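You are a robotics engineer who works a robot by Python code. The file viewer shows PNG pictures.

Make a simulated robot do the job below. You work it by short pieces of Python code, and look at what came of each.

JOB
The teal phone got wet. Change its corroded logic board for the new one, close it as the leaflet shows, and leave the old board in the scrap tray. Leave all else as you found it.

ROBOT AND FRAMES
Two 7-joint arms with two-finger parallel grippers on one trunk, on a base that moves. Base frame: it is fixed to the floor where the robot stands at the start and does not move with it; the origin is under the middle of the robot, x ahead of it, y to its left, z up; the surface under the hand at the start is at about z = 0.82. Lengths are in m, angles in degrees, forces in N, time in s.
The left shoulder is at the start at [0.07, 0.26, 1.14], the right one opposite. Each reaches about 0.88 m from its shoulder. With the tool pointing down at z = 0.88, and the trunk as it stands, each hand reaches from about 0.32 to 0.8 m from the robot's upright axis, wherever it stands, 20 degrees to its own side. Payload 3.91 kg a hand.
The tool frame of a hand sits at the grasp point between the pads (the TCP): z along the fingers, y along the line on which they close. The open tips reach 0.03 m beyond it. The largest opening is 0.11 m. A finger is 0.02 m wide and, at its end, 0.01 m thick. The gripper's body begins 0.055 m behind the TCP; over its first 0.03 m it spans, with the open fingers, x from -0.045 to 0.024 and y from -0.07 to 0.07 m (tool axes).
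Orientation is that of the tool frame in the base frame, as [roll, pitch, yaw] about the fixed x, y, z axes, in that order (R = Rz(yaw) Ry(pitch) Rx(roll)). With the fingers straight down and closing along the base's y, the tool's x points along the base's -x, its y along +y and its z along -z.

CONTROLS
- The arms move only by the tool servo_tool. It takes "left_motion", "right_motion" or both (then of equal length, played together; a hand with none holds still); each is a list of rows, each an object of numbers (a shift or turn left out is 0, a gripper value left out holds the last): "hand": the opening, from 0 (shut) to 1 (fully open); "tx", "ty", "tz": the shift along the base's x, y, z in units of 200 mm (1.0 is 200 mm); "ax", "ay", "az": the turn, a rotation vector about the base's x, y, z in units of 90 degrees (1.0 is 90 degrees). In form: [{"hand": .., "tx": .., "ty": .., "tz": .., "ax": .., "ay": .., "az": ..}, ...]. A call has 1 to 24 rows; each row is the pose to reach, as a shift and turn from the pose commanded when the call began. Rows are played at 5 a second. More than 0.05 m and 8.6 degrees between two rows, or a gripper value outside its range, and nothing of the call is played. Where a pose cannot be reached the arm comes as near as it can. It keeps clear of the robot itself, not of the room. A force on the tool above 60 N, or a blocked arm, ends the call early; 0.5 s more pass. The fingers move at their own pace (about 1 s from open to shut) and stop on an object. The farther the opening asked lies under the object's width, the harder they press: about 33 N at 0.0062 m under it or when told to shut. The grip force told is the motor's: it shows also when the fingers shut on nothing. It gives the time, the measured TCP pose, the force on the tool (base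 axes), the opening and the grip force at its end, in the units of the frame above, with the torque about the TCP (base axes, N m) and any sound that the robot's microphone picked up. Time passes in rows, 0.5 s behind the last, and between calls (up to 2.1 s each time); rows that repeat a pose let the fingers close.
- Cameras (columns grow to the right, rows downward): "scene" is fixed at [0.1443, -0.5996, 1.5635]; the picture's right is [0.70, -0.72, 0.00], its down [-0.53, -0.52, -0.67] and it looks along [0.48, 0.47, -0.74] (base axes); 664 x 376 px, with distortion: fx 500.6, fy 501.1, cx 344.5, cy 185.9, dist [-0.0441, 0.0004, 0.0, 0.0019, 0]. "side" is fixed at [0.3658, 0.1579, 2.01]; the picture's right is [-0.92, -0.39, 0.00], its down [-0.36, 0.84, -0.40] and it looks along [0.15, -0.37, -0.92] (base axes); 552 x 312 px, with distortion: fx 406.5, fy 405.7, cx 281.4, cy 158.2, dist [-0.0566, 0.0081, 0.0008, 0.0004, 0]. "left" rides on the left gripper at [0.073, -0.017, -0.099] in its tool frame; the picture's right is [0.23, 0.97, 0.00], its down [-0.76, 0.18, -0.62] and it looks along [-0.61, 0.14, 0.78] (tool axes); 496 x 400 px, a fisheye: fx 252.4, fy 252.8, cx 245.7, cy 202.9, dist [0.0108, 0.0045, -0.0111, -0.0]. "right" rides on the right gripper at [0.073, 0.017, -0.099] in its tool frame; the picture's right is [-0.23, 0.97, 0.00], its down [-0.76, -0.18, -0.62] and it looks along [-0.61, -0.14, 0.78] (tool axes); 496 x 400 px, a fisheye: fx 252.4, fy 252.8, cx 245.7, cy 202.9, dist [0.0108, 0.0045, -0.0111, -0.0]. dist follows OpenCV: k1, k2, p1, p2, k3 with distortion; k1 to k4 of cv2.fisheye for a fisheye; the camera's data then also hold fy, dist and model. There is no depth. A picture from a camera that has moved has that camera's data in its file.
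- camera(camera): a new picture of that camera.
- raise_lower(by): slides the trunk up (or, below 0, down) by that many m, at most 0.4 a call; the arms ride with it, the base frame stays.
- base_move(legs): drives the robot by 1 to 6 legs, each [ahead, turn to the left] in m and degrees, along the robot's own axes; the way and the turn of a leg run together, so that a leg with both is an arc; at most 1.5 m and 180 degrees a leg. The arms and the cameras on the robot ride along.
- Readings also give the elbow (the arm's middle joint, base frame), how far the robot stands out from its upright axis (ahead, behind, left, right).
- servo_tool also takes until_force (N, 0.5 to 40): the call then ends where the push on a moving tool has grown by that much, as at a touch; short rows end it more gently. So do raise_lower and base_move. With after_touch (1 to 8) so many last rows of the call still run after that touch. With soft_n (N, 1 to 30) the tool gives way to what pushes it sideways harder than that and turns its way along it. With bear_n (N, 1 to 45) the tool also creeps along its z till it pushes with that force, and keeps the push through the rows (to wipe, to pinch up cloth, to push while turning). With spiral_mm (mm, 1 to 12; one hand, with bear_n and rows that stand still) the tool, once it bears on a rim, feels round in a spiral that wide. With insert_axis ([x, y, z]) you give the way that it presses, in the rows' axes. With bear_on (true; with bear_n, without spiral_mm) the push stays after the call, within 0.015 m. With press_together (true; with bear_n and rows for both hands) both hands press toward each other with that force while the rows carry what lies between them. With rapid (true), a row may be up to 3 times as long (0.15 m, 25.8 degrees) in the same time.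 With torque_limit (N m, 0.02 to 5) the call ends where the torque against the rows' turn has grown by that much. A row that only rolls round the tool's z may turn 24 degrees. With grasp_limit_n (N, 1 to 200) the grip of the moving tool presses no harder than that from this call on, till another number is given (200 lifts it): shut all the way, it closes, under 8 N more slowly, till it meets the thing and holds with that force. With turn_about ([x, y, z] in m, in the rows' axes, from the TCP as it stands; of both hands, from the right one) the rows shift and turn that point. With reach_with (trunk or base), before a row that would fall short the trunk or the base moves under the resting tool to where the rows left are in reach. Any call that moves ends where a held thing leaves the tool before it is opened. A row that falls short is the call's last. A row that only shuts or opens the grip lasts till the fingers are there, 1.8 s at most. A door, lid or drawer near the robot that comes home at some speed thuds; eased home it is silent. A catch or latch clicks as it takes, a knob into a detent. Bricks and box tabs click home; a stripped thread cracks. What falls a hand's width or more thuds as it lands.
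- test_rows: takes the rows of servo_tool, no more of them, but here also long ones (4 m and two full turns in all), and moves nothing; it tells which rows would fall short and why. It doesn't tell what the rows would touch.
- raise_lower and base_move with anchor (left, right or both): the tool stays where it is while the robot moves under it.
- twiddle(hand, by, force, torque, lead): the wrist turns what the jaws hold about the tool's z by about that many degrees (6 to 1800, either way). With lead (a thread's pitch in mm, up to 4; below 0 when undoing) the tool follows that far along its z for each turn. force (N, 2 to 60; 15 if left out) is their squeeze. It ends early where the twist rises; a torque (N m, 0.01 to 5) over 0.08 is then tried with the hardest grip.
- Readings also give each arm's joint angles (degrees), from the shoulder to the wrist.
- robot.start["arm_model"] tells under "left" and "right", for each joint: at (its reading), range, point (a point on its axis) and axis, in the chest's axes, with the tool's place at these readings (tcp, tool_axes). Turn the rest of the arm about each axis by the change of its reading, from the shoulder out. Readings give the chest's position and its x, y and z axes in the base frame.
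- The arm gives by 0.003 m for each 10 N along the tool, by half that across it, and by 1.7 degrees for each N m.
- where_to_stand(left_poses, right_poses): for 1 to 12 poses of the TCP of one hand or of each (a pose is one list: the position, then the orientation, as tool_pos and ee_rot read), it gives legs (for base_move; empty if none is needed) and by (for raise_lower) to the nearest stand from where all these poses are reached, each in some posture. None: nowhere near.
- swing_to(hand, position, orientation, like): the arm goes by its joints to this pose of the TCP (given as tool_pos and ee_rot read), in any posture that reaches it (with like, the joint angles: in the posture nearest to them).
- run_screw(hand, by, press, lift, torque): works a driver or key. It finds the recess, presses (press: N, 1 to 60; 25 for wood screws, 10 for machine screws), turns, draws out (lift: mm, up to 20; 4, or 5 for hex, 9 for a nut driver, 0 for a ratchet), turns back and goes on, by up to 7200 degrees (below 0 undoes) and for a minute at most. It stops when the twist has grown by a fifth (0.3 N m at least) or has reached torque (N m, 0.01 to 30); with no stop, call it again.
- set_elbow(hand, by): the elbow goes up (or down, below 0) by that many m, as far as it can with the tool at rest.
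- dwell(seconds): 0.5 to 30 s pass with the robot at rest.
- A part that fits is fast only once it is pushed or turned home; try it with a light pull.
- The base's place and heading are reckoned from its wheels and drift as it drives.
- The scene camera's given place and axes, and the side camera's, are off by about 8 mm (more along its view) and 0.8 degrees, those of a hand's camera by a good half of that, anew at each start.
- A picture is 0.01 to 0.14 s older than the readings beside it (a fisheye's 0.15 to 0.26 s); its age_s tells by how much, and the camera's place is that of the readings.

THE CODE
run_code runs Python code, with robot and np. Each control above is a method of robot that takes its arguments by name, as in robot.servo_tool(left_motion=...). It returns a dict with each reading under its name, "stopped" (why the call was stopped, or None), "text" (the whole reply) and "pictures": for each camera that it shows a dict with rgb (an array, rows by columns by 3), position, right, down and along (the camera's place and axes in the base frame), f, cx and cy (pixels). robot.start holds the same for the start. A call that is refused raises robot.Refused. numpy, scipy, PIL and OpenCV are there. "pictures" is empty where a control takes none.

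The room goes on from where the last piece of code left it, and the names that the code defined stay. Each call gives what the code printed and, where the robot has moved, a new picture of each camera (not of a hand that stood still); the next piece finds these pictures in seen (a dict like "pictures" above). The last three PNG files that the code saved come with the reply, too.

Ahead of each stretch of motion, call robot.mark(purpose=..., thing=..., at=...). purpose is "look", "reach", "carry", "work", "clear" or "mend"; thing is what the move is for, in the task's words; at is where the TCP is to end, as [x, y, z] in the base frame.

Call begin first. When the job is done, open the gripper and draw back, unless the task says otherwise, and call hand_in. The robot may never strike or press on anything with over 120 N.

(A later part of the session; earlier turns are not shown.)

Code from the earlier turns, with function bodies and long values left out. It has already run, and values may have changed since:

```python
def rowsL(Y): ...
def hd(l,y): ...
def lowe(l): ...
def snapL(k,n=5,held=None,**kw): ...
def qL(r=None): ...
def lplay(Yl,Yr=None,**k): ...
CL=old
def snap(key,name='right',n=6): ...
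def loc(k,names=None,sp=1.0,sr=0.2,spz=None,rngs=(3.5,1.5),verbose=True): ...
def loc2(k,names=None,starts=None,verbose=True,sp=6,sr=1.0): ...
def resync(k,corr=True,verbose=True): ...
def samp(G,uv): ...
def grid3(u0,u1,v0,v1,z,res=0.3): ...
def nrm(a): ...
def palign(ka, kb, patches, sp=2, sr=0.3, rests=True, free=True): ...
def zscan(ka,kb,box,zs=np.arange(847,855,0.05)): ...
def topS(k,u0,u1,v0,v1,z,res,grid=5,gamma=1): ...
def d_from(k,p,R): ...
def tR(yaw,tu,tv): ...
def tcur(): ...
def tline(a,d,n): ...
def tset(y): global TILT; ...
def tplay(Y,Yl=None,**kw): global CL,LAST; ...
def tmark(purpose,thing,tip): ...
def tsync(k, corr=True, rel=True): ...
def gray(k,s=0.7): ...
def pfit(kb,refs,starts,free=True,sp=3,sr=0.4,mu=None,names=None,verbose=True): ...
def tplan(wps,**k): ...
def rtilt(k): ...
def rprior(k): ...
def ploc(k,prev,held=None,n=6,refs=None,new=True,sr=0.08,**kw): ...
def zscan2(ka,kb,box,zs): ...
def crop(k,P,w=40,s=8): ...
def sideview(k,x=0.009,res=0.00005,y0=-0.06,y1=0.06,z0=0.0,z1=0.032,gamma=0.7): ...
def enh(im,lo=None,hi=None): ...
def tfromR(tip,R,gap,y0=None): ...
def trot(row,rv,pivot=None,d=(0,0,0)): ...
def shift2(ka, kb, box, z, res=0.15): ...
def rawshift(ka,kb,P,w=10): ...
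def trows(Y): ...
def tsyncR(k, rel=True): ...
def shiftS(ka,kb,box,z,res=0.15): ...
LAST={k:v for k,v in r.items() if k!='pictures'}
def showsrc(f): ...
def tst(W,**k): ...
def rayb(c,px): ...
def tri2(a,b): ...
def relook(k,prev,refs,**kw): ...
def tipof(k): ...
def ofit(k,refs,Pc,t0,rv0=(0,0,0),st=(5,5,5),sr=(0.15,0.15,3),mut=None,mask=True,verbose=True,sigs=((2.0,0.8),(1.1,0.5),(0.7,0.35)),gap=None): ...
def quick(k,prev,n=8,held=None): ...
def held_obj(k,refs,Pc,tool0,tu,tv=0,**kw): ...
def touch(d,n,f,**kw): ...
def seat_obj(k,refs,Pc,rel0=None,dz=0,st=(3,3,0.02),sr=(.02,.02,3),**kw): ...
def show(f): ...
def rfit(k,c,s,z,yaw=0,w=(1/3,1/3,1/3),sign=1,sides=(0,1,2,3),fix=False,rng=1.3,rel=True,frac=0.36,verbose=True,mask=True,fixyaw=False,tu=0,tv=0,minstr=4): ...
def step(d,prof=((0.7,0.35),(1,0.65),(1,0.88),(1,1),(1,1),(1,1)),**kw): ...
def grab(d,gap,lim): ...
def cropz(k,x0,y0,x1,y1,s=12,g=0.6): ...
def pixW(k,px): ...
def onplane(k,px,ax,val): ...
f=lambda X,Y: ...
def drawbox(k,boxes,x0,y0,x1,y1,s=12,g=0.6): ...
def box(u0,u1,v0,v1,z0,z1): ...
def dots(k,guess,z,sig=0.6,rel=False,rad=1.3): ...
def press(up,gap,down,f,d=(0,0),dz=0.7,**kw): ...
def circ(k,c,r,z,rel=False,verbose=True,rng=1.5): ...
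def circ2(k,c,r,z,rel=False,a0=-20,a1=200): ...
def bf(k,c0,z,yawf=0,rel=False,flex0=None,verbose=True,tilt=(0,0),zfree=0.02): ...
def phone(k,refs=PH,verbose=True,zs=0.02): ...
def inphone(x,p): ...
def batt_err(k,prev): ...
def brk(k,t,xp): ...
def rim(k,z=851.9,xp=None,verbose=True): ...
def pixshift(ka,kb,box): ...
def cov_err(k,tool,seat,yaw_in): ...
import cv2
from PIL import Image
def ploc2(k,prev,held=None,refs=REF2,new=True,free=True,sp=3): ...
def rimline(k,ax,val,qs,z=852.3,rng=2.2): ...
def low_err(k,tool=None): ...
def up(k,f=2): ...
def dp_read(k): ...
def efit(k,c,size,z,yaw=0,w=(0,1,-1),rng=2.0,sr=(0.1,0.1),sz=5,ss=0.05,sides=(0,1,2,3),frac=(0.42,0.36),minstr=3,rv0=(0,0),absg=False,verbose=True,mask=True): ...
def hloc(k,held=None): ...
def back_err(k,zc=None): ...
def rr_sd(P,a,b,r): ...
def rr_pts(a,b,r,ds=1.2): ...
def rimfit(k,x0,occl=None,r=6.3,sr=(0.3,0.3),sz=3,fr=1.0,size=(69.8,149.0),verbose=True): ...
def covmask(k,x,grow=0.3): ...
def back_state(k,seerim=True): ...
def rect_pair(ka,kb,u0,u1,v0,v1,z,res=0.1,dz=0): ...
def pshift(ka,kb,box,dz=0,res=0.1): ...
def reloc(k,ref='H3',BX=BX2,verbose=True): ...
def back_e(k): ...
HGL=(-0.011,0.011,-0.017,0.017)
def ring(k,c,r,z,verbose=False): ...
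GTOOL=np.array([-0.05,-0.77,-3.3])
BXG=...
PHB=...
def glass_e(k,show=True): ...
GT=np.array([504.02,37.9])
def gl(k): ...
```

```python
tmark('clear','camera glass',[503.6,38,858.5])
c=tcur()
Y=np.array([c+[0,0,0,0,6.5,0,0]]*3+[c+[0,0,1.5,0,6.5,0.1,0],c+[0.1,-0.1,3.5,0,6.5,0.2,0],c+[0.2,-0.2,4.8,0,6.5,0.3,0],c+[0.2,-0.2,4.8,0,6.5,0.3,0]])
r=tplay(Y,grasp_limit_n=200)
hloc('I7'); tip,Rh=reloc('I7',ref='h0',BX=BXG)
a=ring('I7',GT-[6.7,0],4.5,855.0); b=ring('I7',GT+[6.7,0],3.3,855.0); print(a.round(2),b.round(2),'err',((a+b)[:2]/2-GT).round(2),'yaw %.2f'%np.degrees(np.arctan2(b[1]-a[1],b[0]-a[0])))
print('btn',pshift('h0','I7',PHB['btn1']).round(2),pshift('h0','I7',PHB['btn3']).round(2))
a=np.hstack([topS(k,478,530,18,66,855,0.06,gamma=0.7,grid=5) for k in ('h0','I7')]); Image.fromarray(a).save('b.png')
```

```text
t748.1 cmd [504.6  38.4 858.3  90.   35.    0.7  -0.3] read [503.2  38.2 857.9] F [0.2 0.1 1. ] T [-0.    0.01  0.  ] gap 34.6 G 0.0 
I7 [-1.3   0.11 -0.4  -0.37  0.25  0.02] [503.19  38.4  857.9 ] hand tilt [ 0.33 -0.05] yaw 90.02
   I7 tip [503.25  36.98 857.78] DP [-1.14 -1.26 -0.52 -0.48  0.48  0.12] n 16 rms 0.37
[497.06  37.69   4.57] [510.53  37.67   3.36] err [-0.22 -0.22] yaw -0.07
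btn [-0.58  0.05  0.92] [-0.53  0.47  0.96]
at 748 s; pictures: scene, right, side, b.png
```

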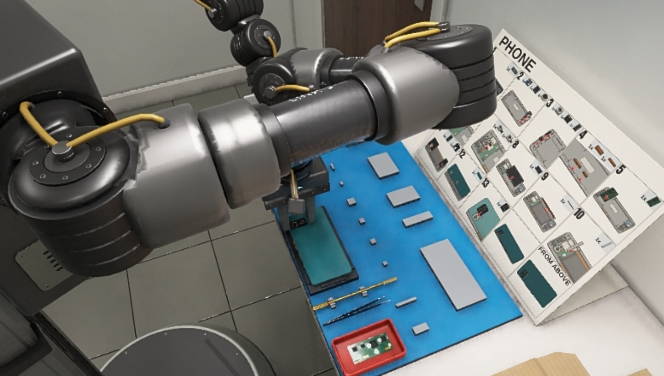

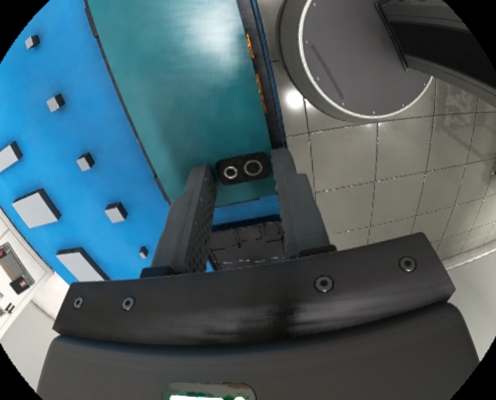

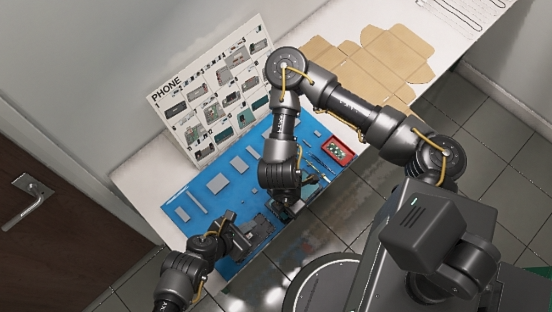

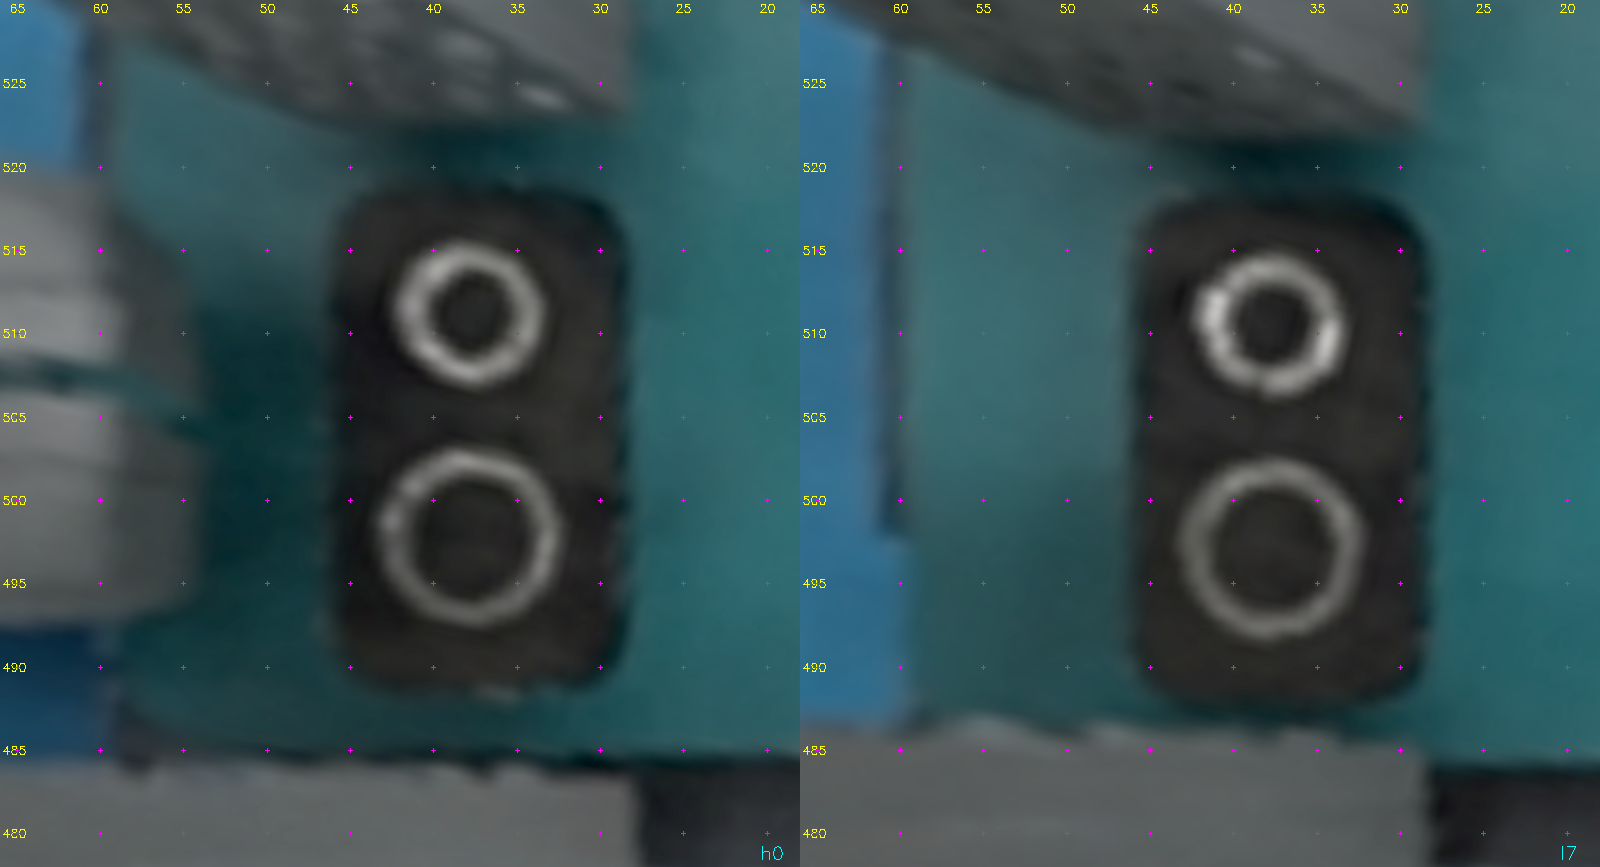

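```python
tmark('work','camera glass',[503.5,37.8,854.8])
Y=np.array([[504.6,38.7,858.5,90,5,0.7,-0.4],[504.6,38.8,858.5,90,5,0.7,-0.4],[504.6,38.9,858.3,90,5,0.7,-0.4],[504.6,38.9,857.9,90,5,0.7,-0.4]])
r=tplay(Y)
r=touch([0,0,-0.7],10,7)
```

```text
t749.1 cmd [504.6  38.9 857.9  90.    5.    0.7  -0.4] read [503.3  38.5 857.8] F [-0.3 -0.1 -0.4] T [ 0.02  0.02 -0.01] gap 5.6 G 0.1 
t751.3 cmd [504.6  38.9 850.9  90.    5.    0.7  -0.4] read [503.9  38.8 855.3] F [0.4 0.6 0.4] T [-0.01 -0.02  0.  ] gap 5.6 G 0.1 HEARD snap
   > stopped in row 9 (right hand): the force on the tool changed by as much as was asked; the commanded pose now lies on the row's line, as far along as the tool got
STOPPED
   cmd now [504.6   38.9  852.09  90.     5.     0.7   -0.4 ]
at 751 s; pictures: scene, right, side
```

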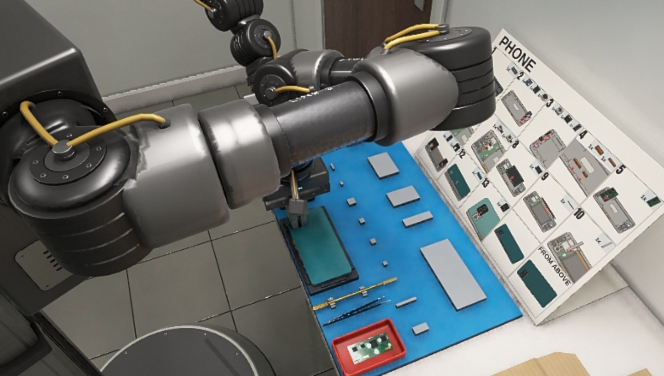

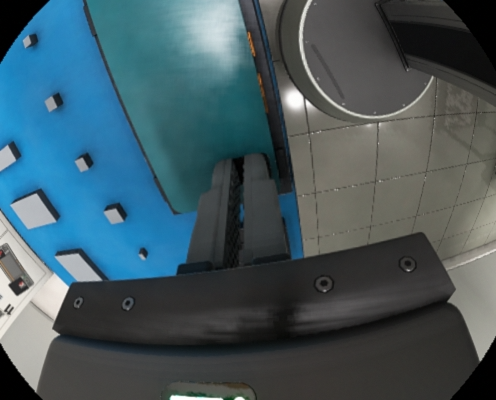

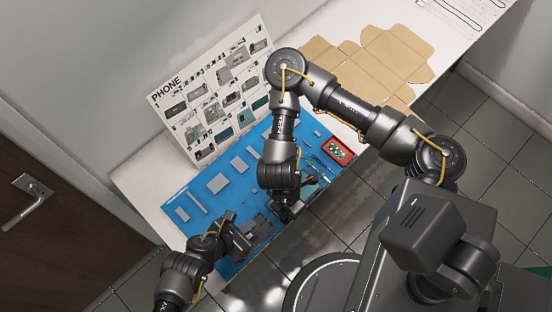

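```python
tset(np.array([504.6,38.9,855.3,90,5,0.7,-0.4]))
print(CL)
Y=tplan([[505,37,866,90,12,0.5,-0.2],[515,5,925,90,70,0,0],[530,-35,975,90,110,0,0]],vmax=25,hold=1)
N=len(Y); s=np.linspace(0,1,N)[1:]; s=np.r_[3*s**2-2*s**3,1]
Yl=[[CL[0]+np.array([-0.02,0.06,0.08])*a,CL[1].copy(),CL[2]] for a in s]
rl=rowsL(Yl)
for a,row in zip(s,rl): row['hand']=float(min(1,max(0,(a-0.1)/0.7)))
print(N,rl[-1]); print(robot.test_rows(right_motion=trows(Y),left_motion=rl)['text'][:400])
print({k:v for k,v in LAST.items() if k.startswith('left')})
```

```text
[array([0.5274    , 0.16682498, 0.92790143]), array([[ 0.        , -1.        ,  0.        ],
       [-0.70710678, -0.        , -0.70710678],
       [ 0.70710678, -0.        , -0.70710678]]), np.float64(0.001)]
8 {'hand': 1.0, 'tx': 0.023518003751670836, 'ty': 0.31535203106930576, 'tz': 0.3999999999999998, 'ax': 0.0, 'ay': 0.0, 'az': 0.0}
every row is in reach
{'left_tool_pos': [0.5489, -0.0516, 0.9268], 'left_ee_rot': [-179.3, -45.9, -113.2], 'left_wrist_force': [0.0, 0.5, -0.4], 'left_ft_torque': [0.02, -0.01, 0.0], 'left_finger_gap': 0.0004, 'left_gripper_force': 23.9, 'left_joint angles': [89.7, 15.1, -117.1, 101.5, -21.9, 15.0, -114.0], 'left_elbow': [0.5623, 0.3325, 1.2245]}
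at 751 s; pictures: scene, side
```

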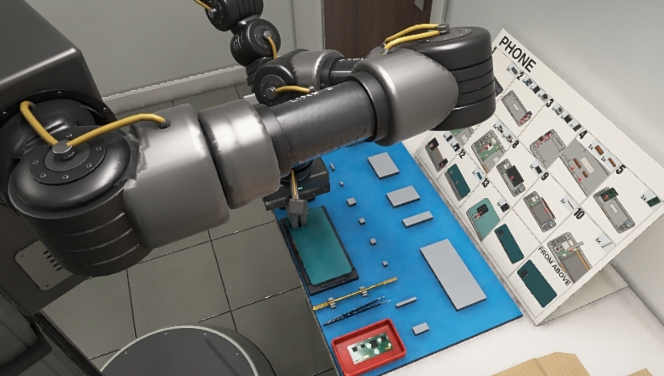

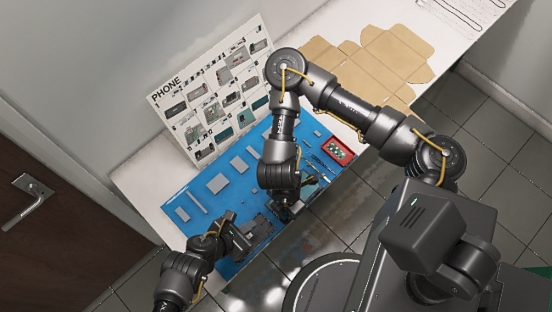

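```python
tmark('clear','teal phone',[530,-35,975])
Yl=[[CL[0]+np.array([-0.02,0.06,0.08])*a,CL[1].copy(),0.001+0.109*float(min(1,max(0,(a-0.1)/0.7)))] for a in s]
r=tplay(Y,Yl)
robot.dwell(seconds=1.0)
snap('J0',n=6); snap('J0l',name='left',n=6); snap('J0s',name='scene',n=6); snap('J0d',name='side',n=6)
Image.fromarray(np.hstack([up('J0'),up('J0l')])).save('a.png')
st=robot.start['pictures']
Image.fromarray(np.vstack([cv2.resize(np.array(st['scene']['rgb']).astype(np.uint8),None,fx=2,fy=2,interpolation=cv2.INTER_CUBIC),up('J0s')])).save('b.png')
Image.fromarray(np.vstack([cv2.resize(np.array(st['side']['rgb']).astype(np.uint8),None,fx=3,fy=3,interpolation=cv2.INTER_CUBIC),up('J0d',3)])).save('c.png')
```

```text
t753.4 cmd [530. -35. 975.  90. 110.   0.   0.] read [530.2 -34.7 975.9] F [ 0.5 -0.7 -0.6] T [ 0.01  0.04 -0.02] gap 109.6 G 0.0 
   L t753.4 lower cmd [505. 210. 985.] F [-0.1  0.2  0.6] T [-0.02  0.01  0.01] gap 109.9 G 0.1  []
at 754 s; pictures: scene, right, left, side, a.png, b.png, c.png
```

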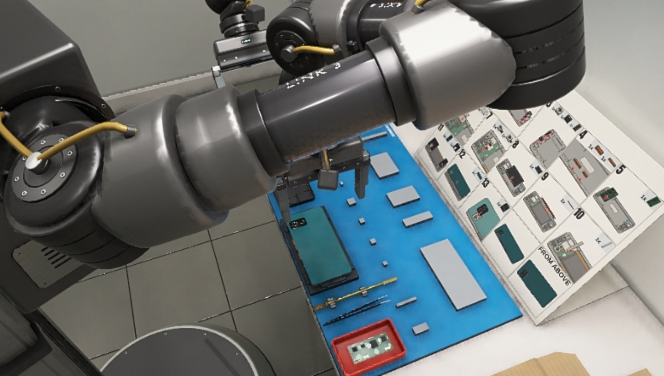

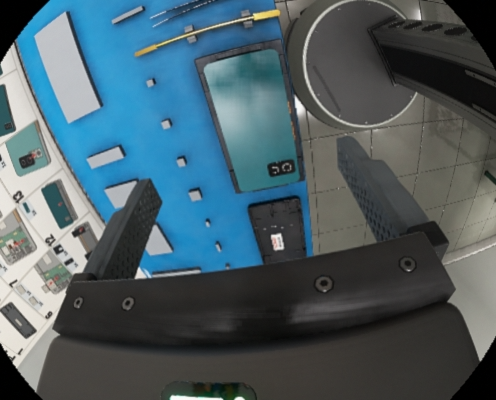

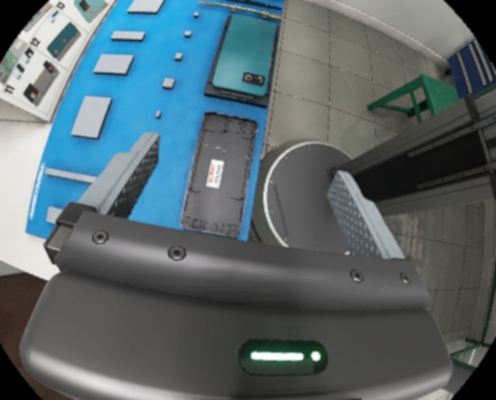

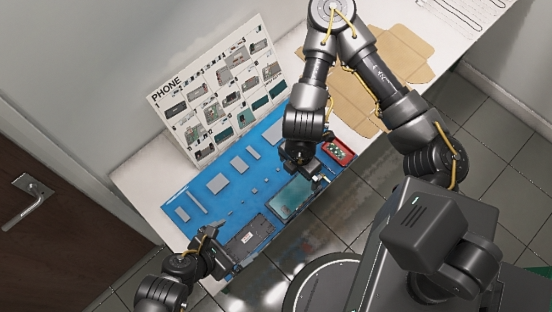

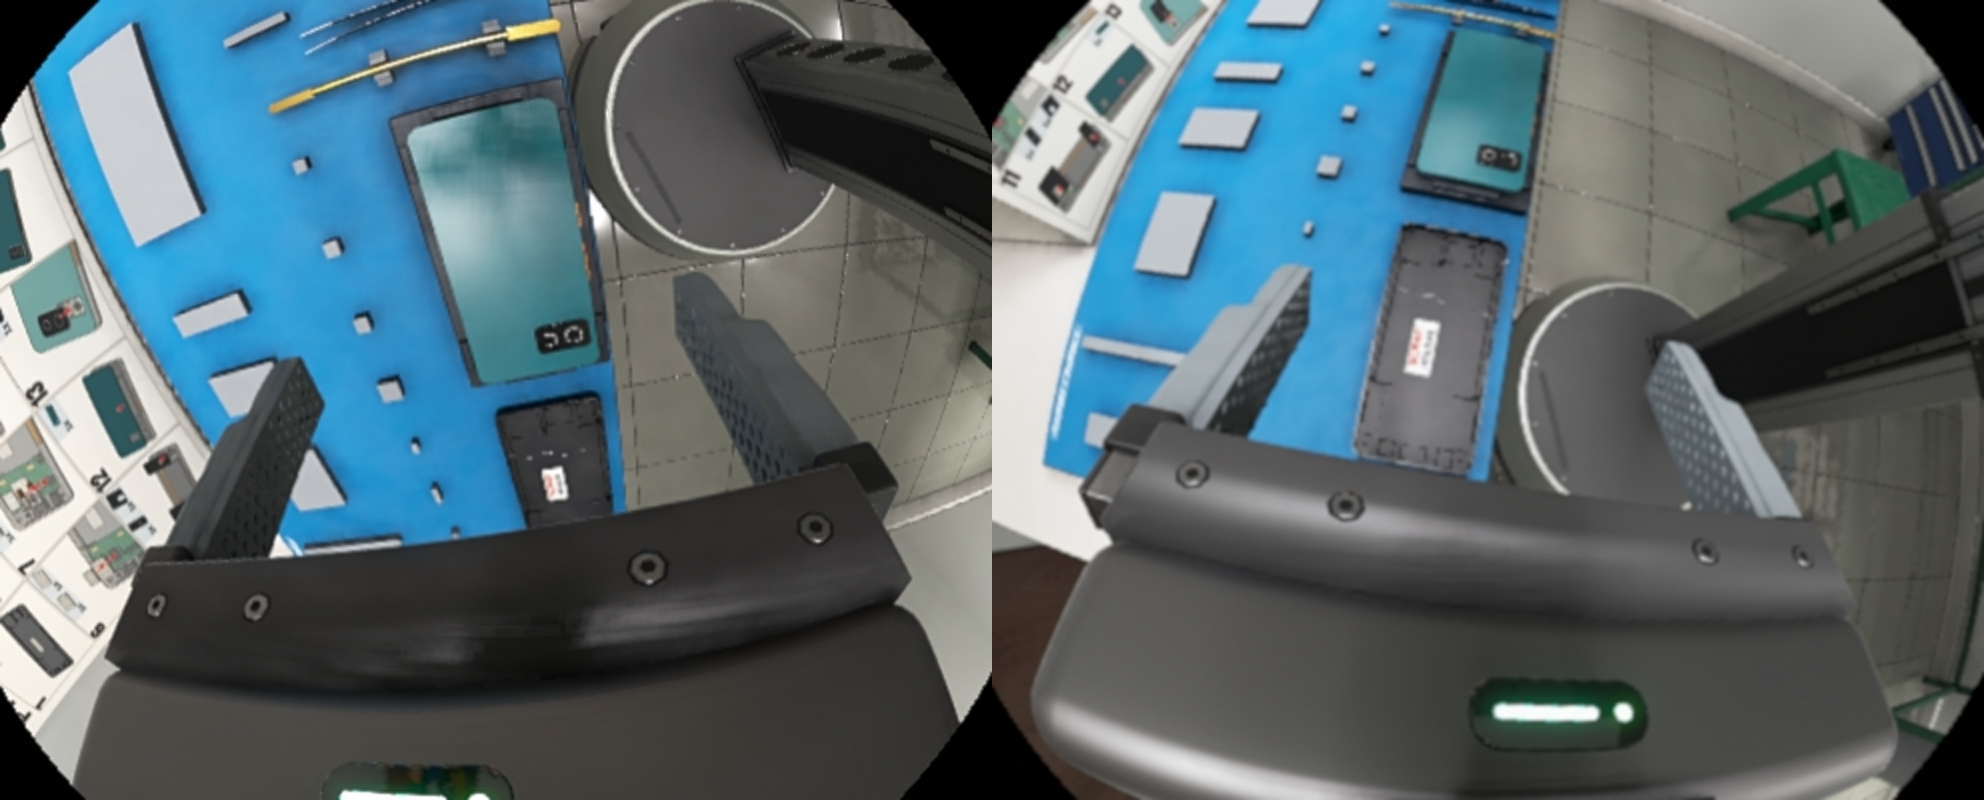

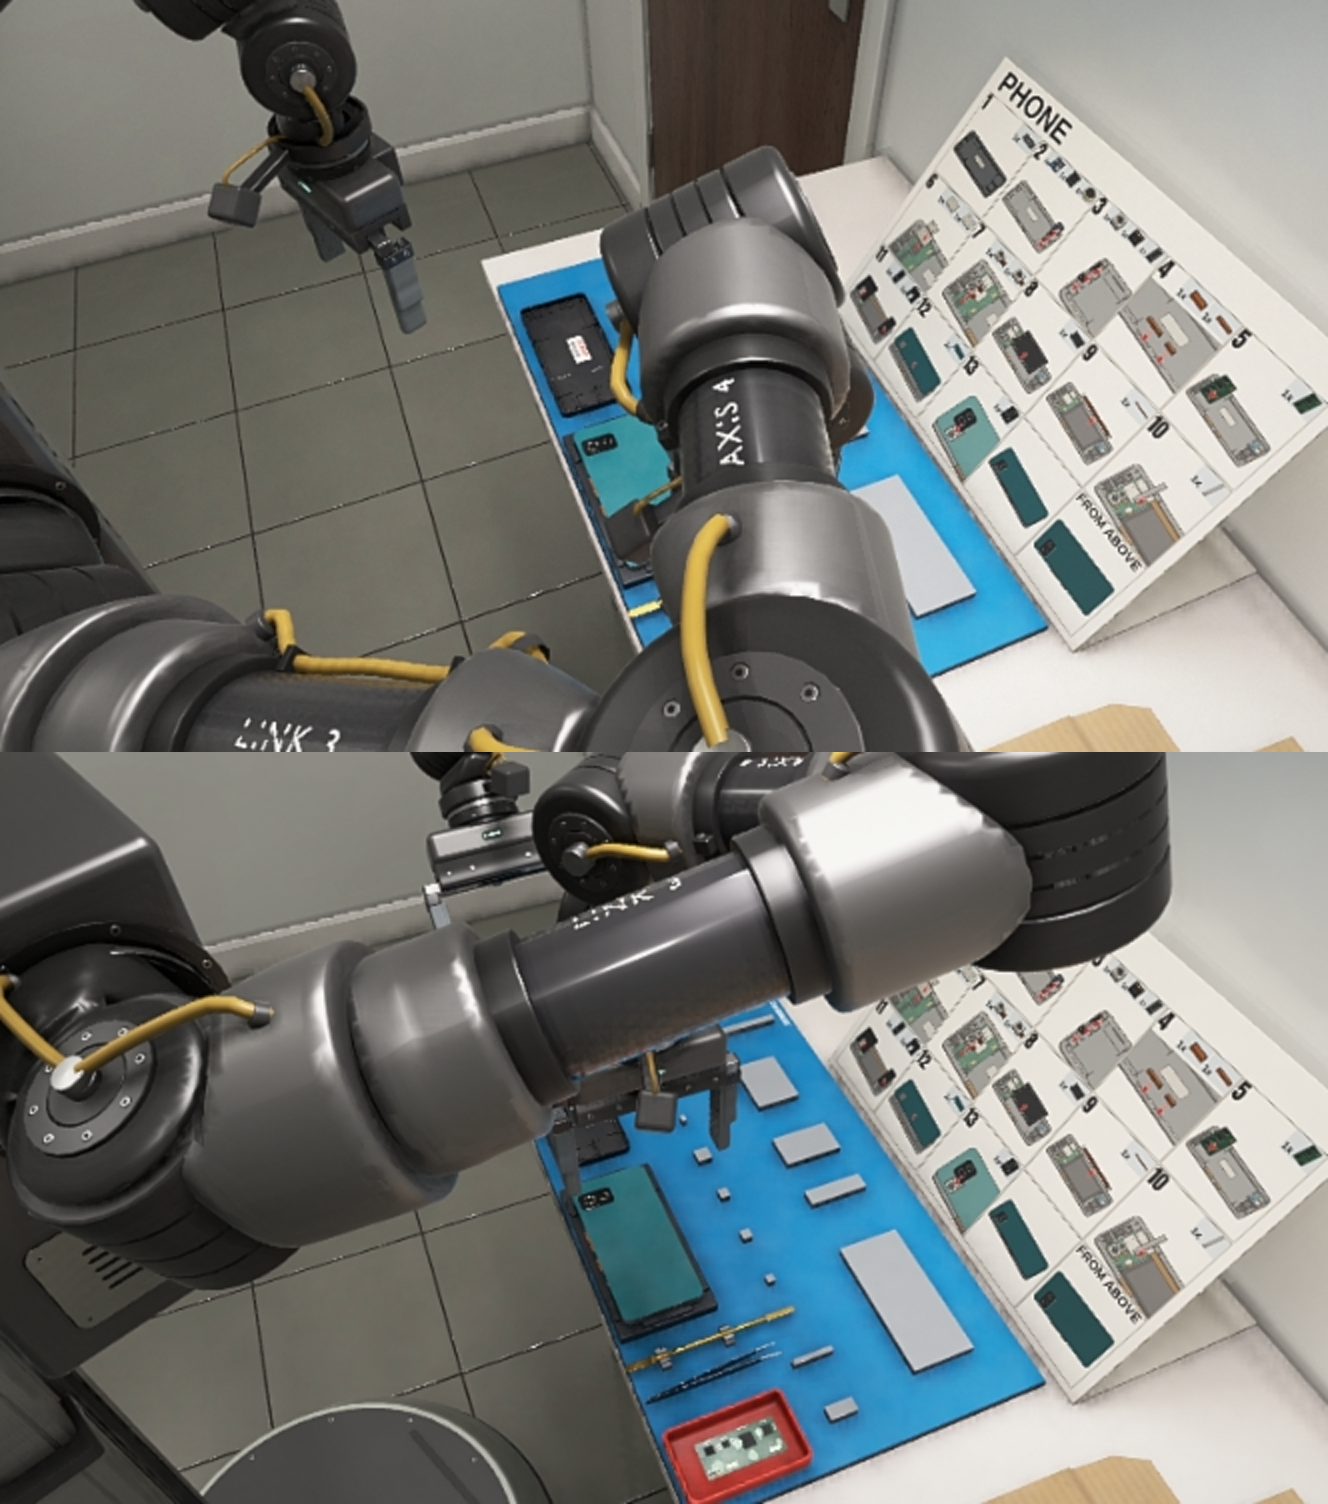

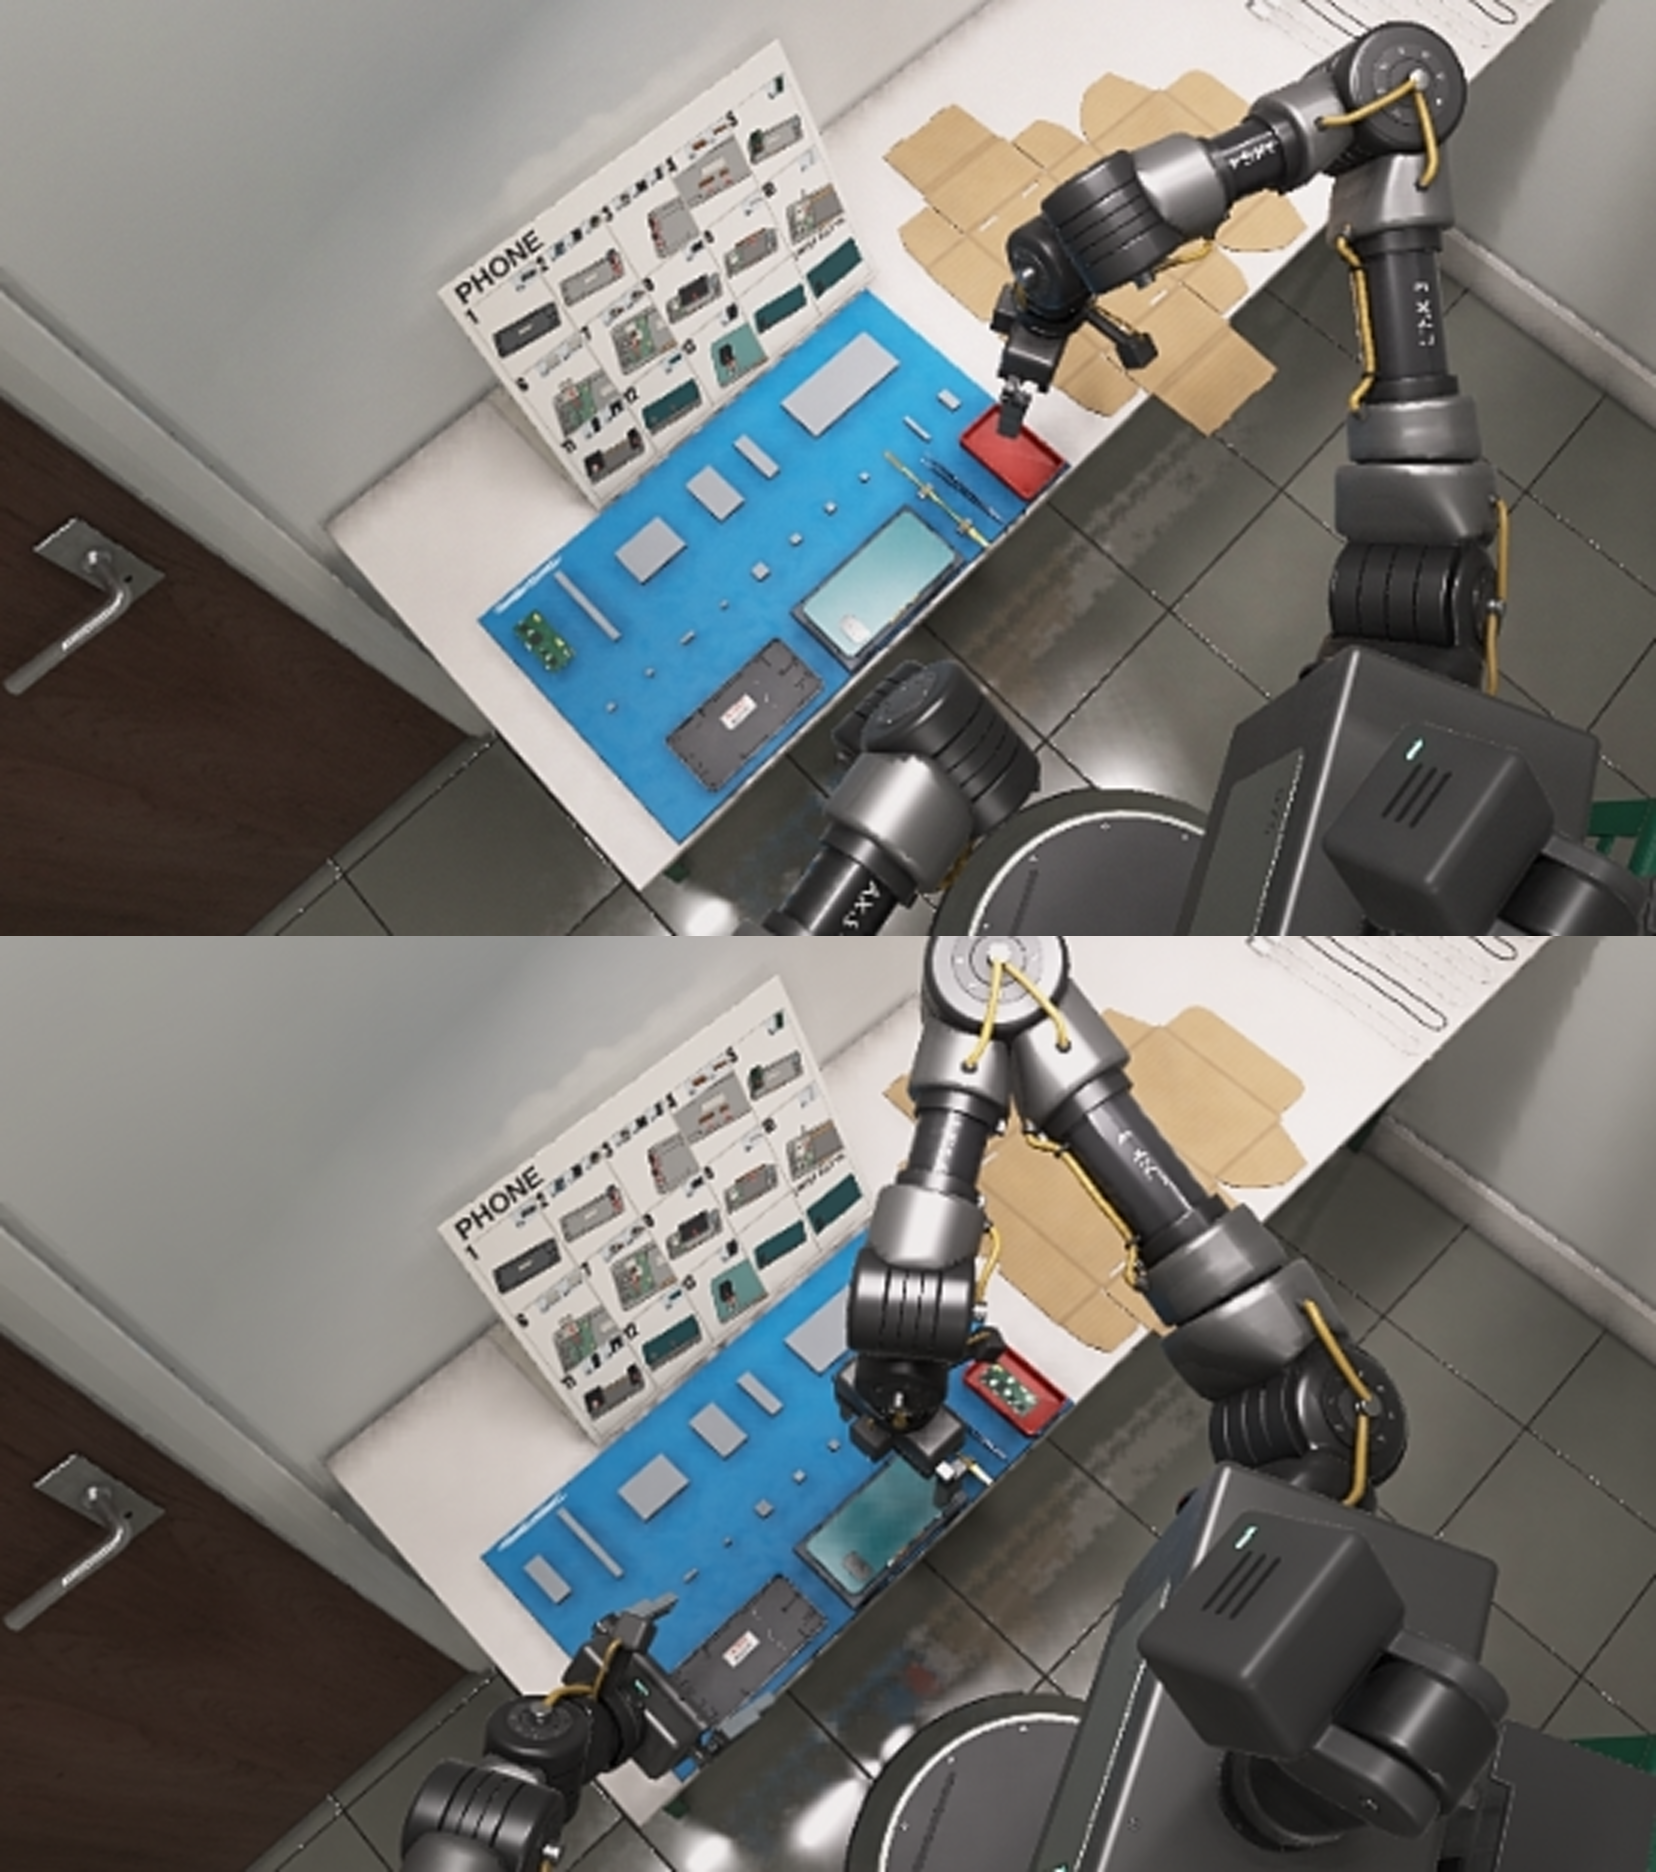

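Request:
hand_in()

```text
Handed in.
```

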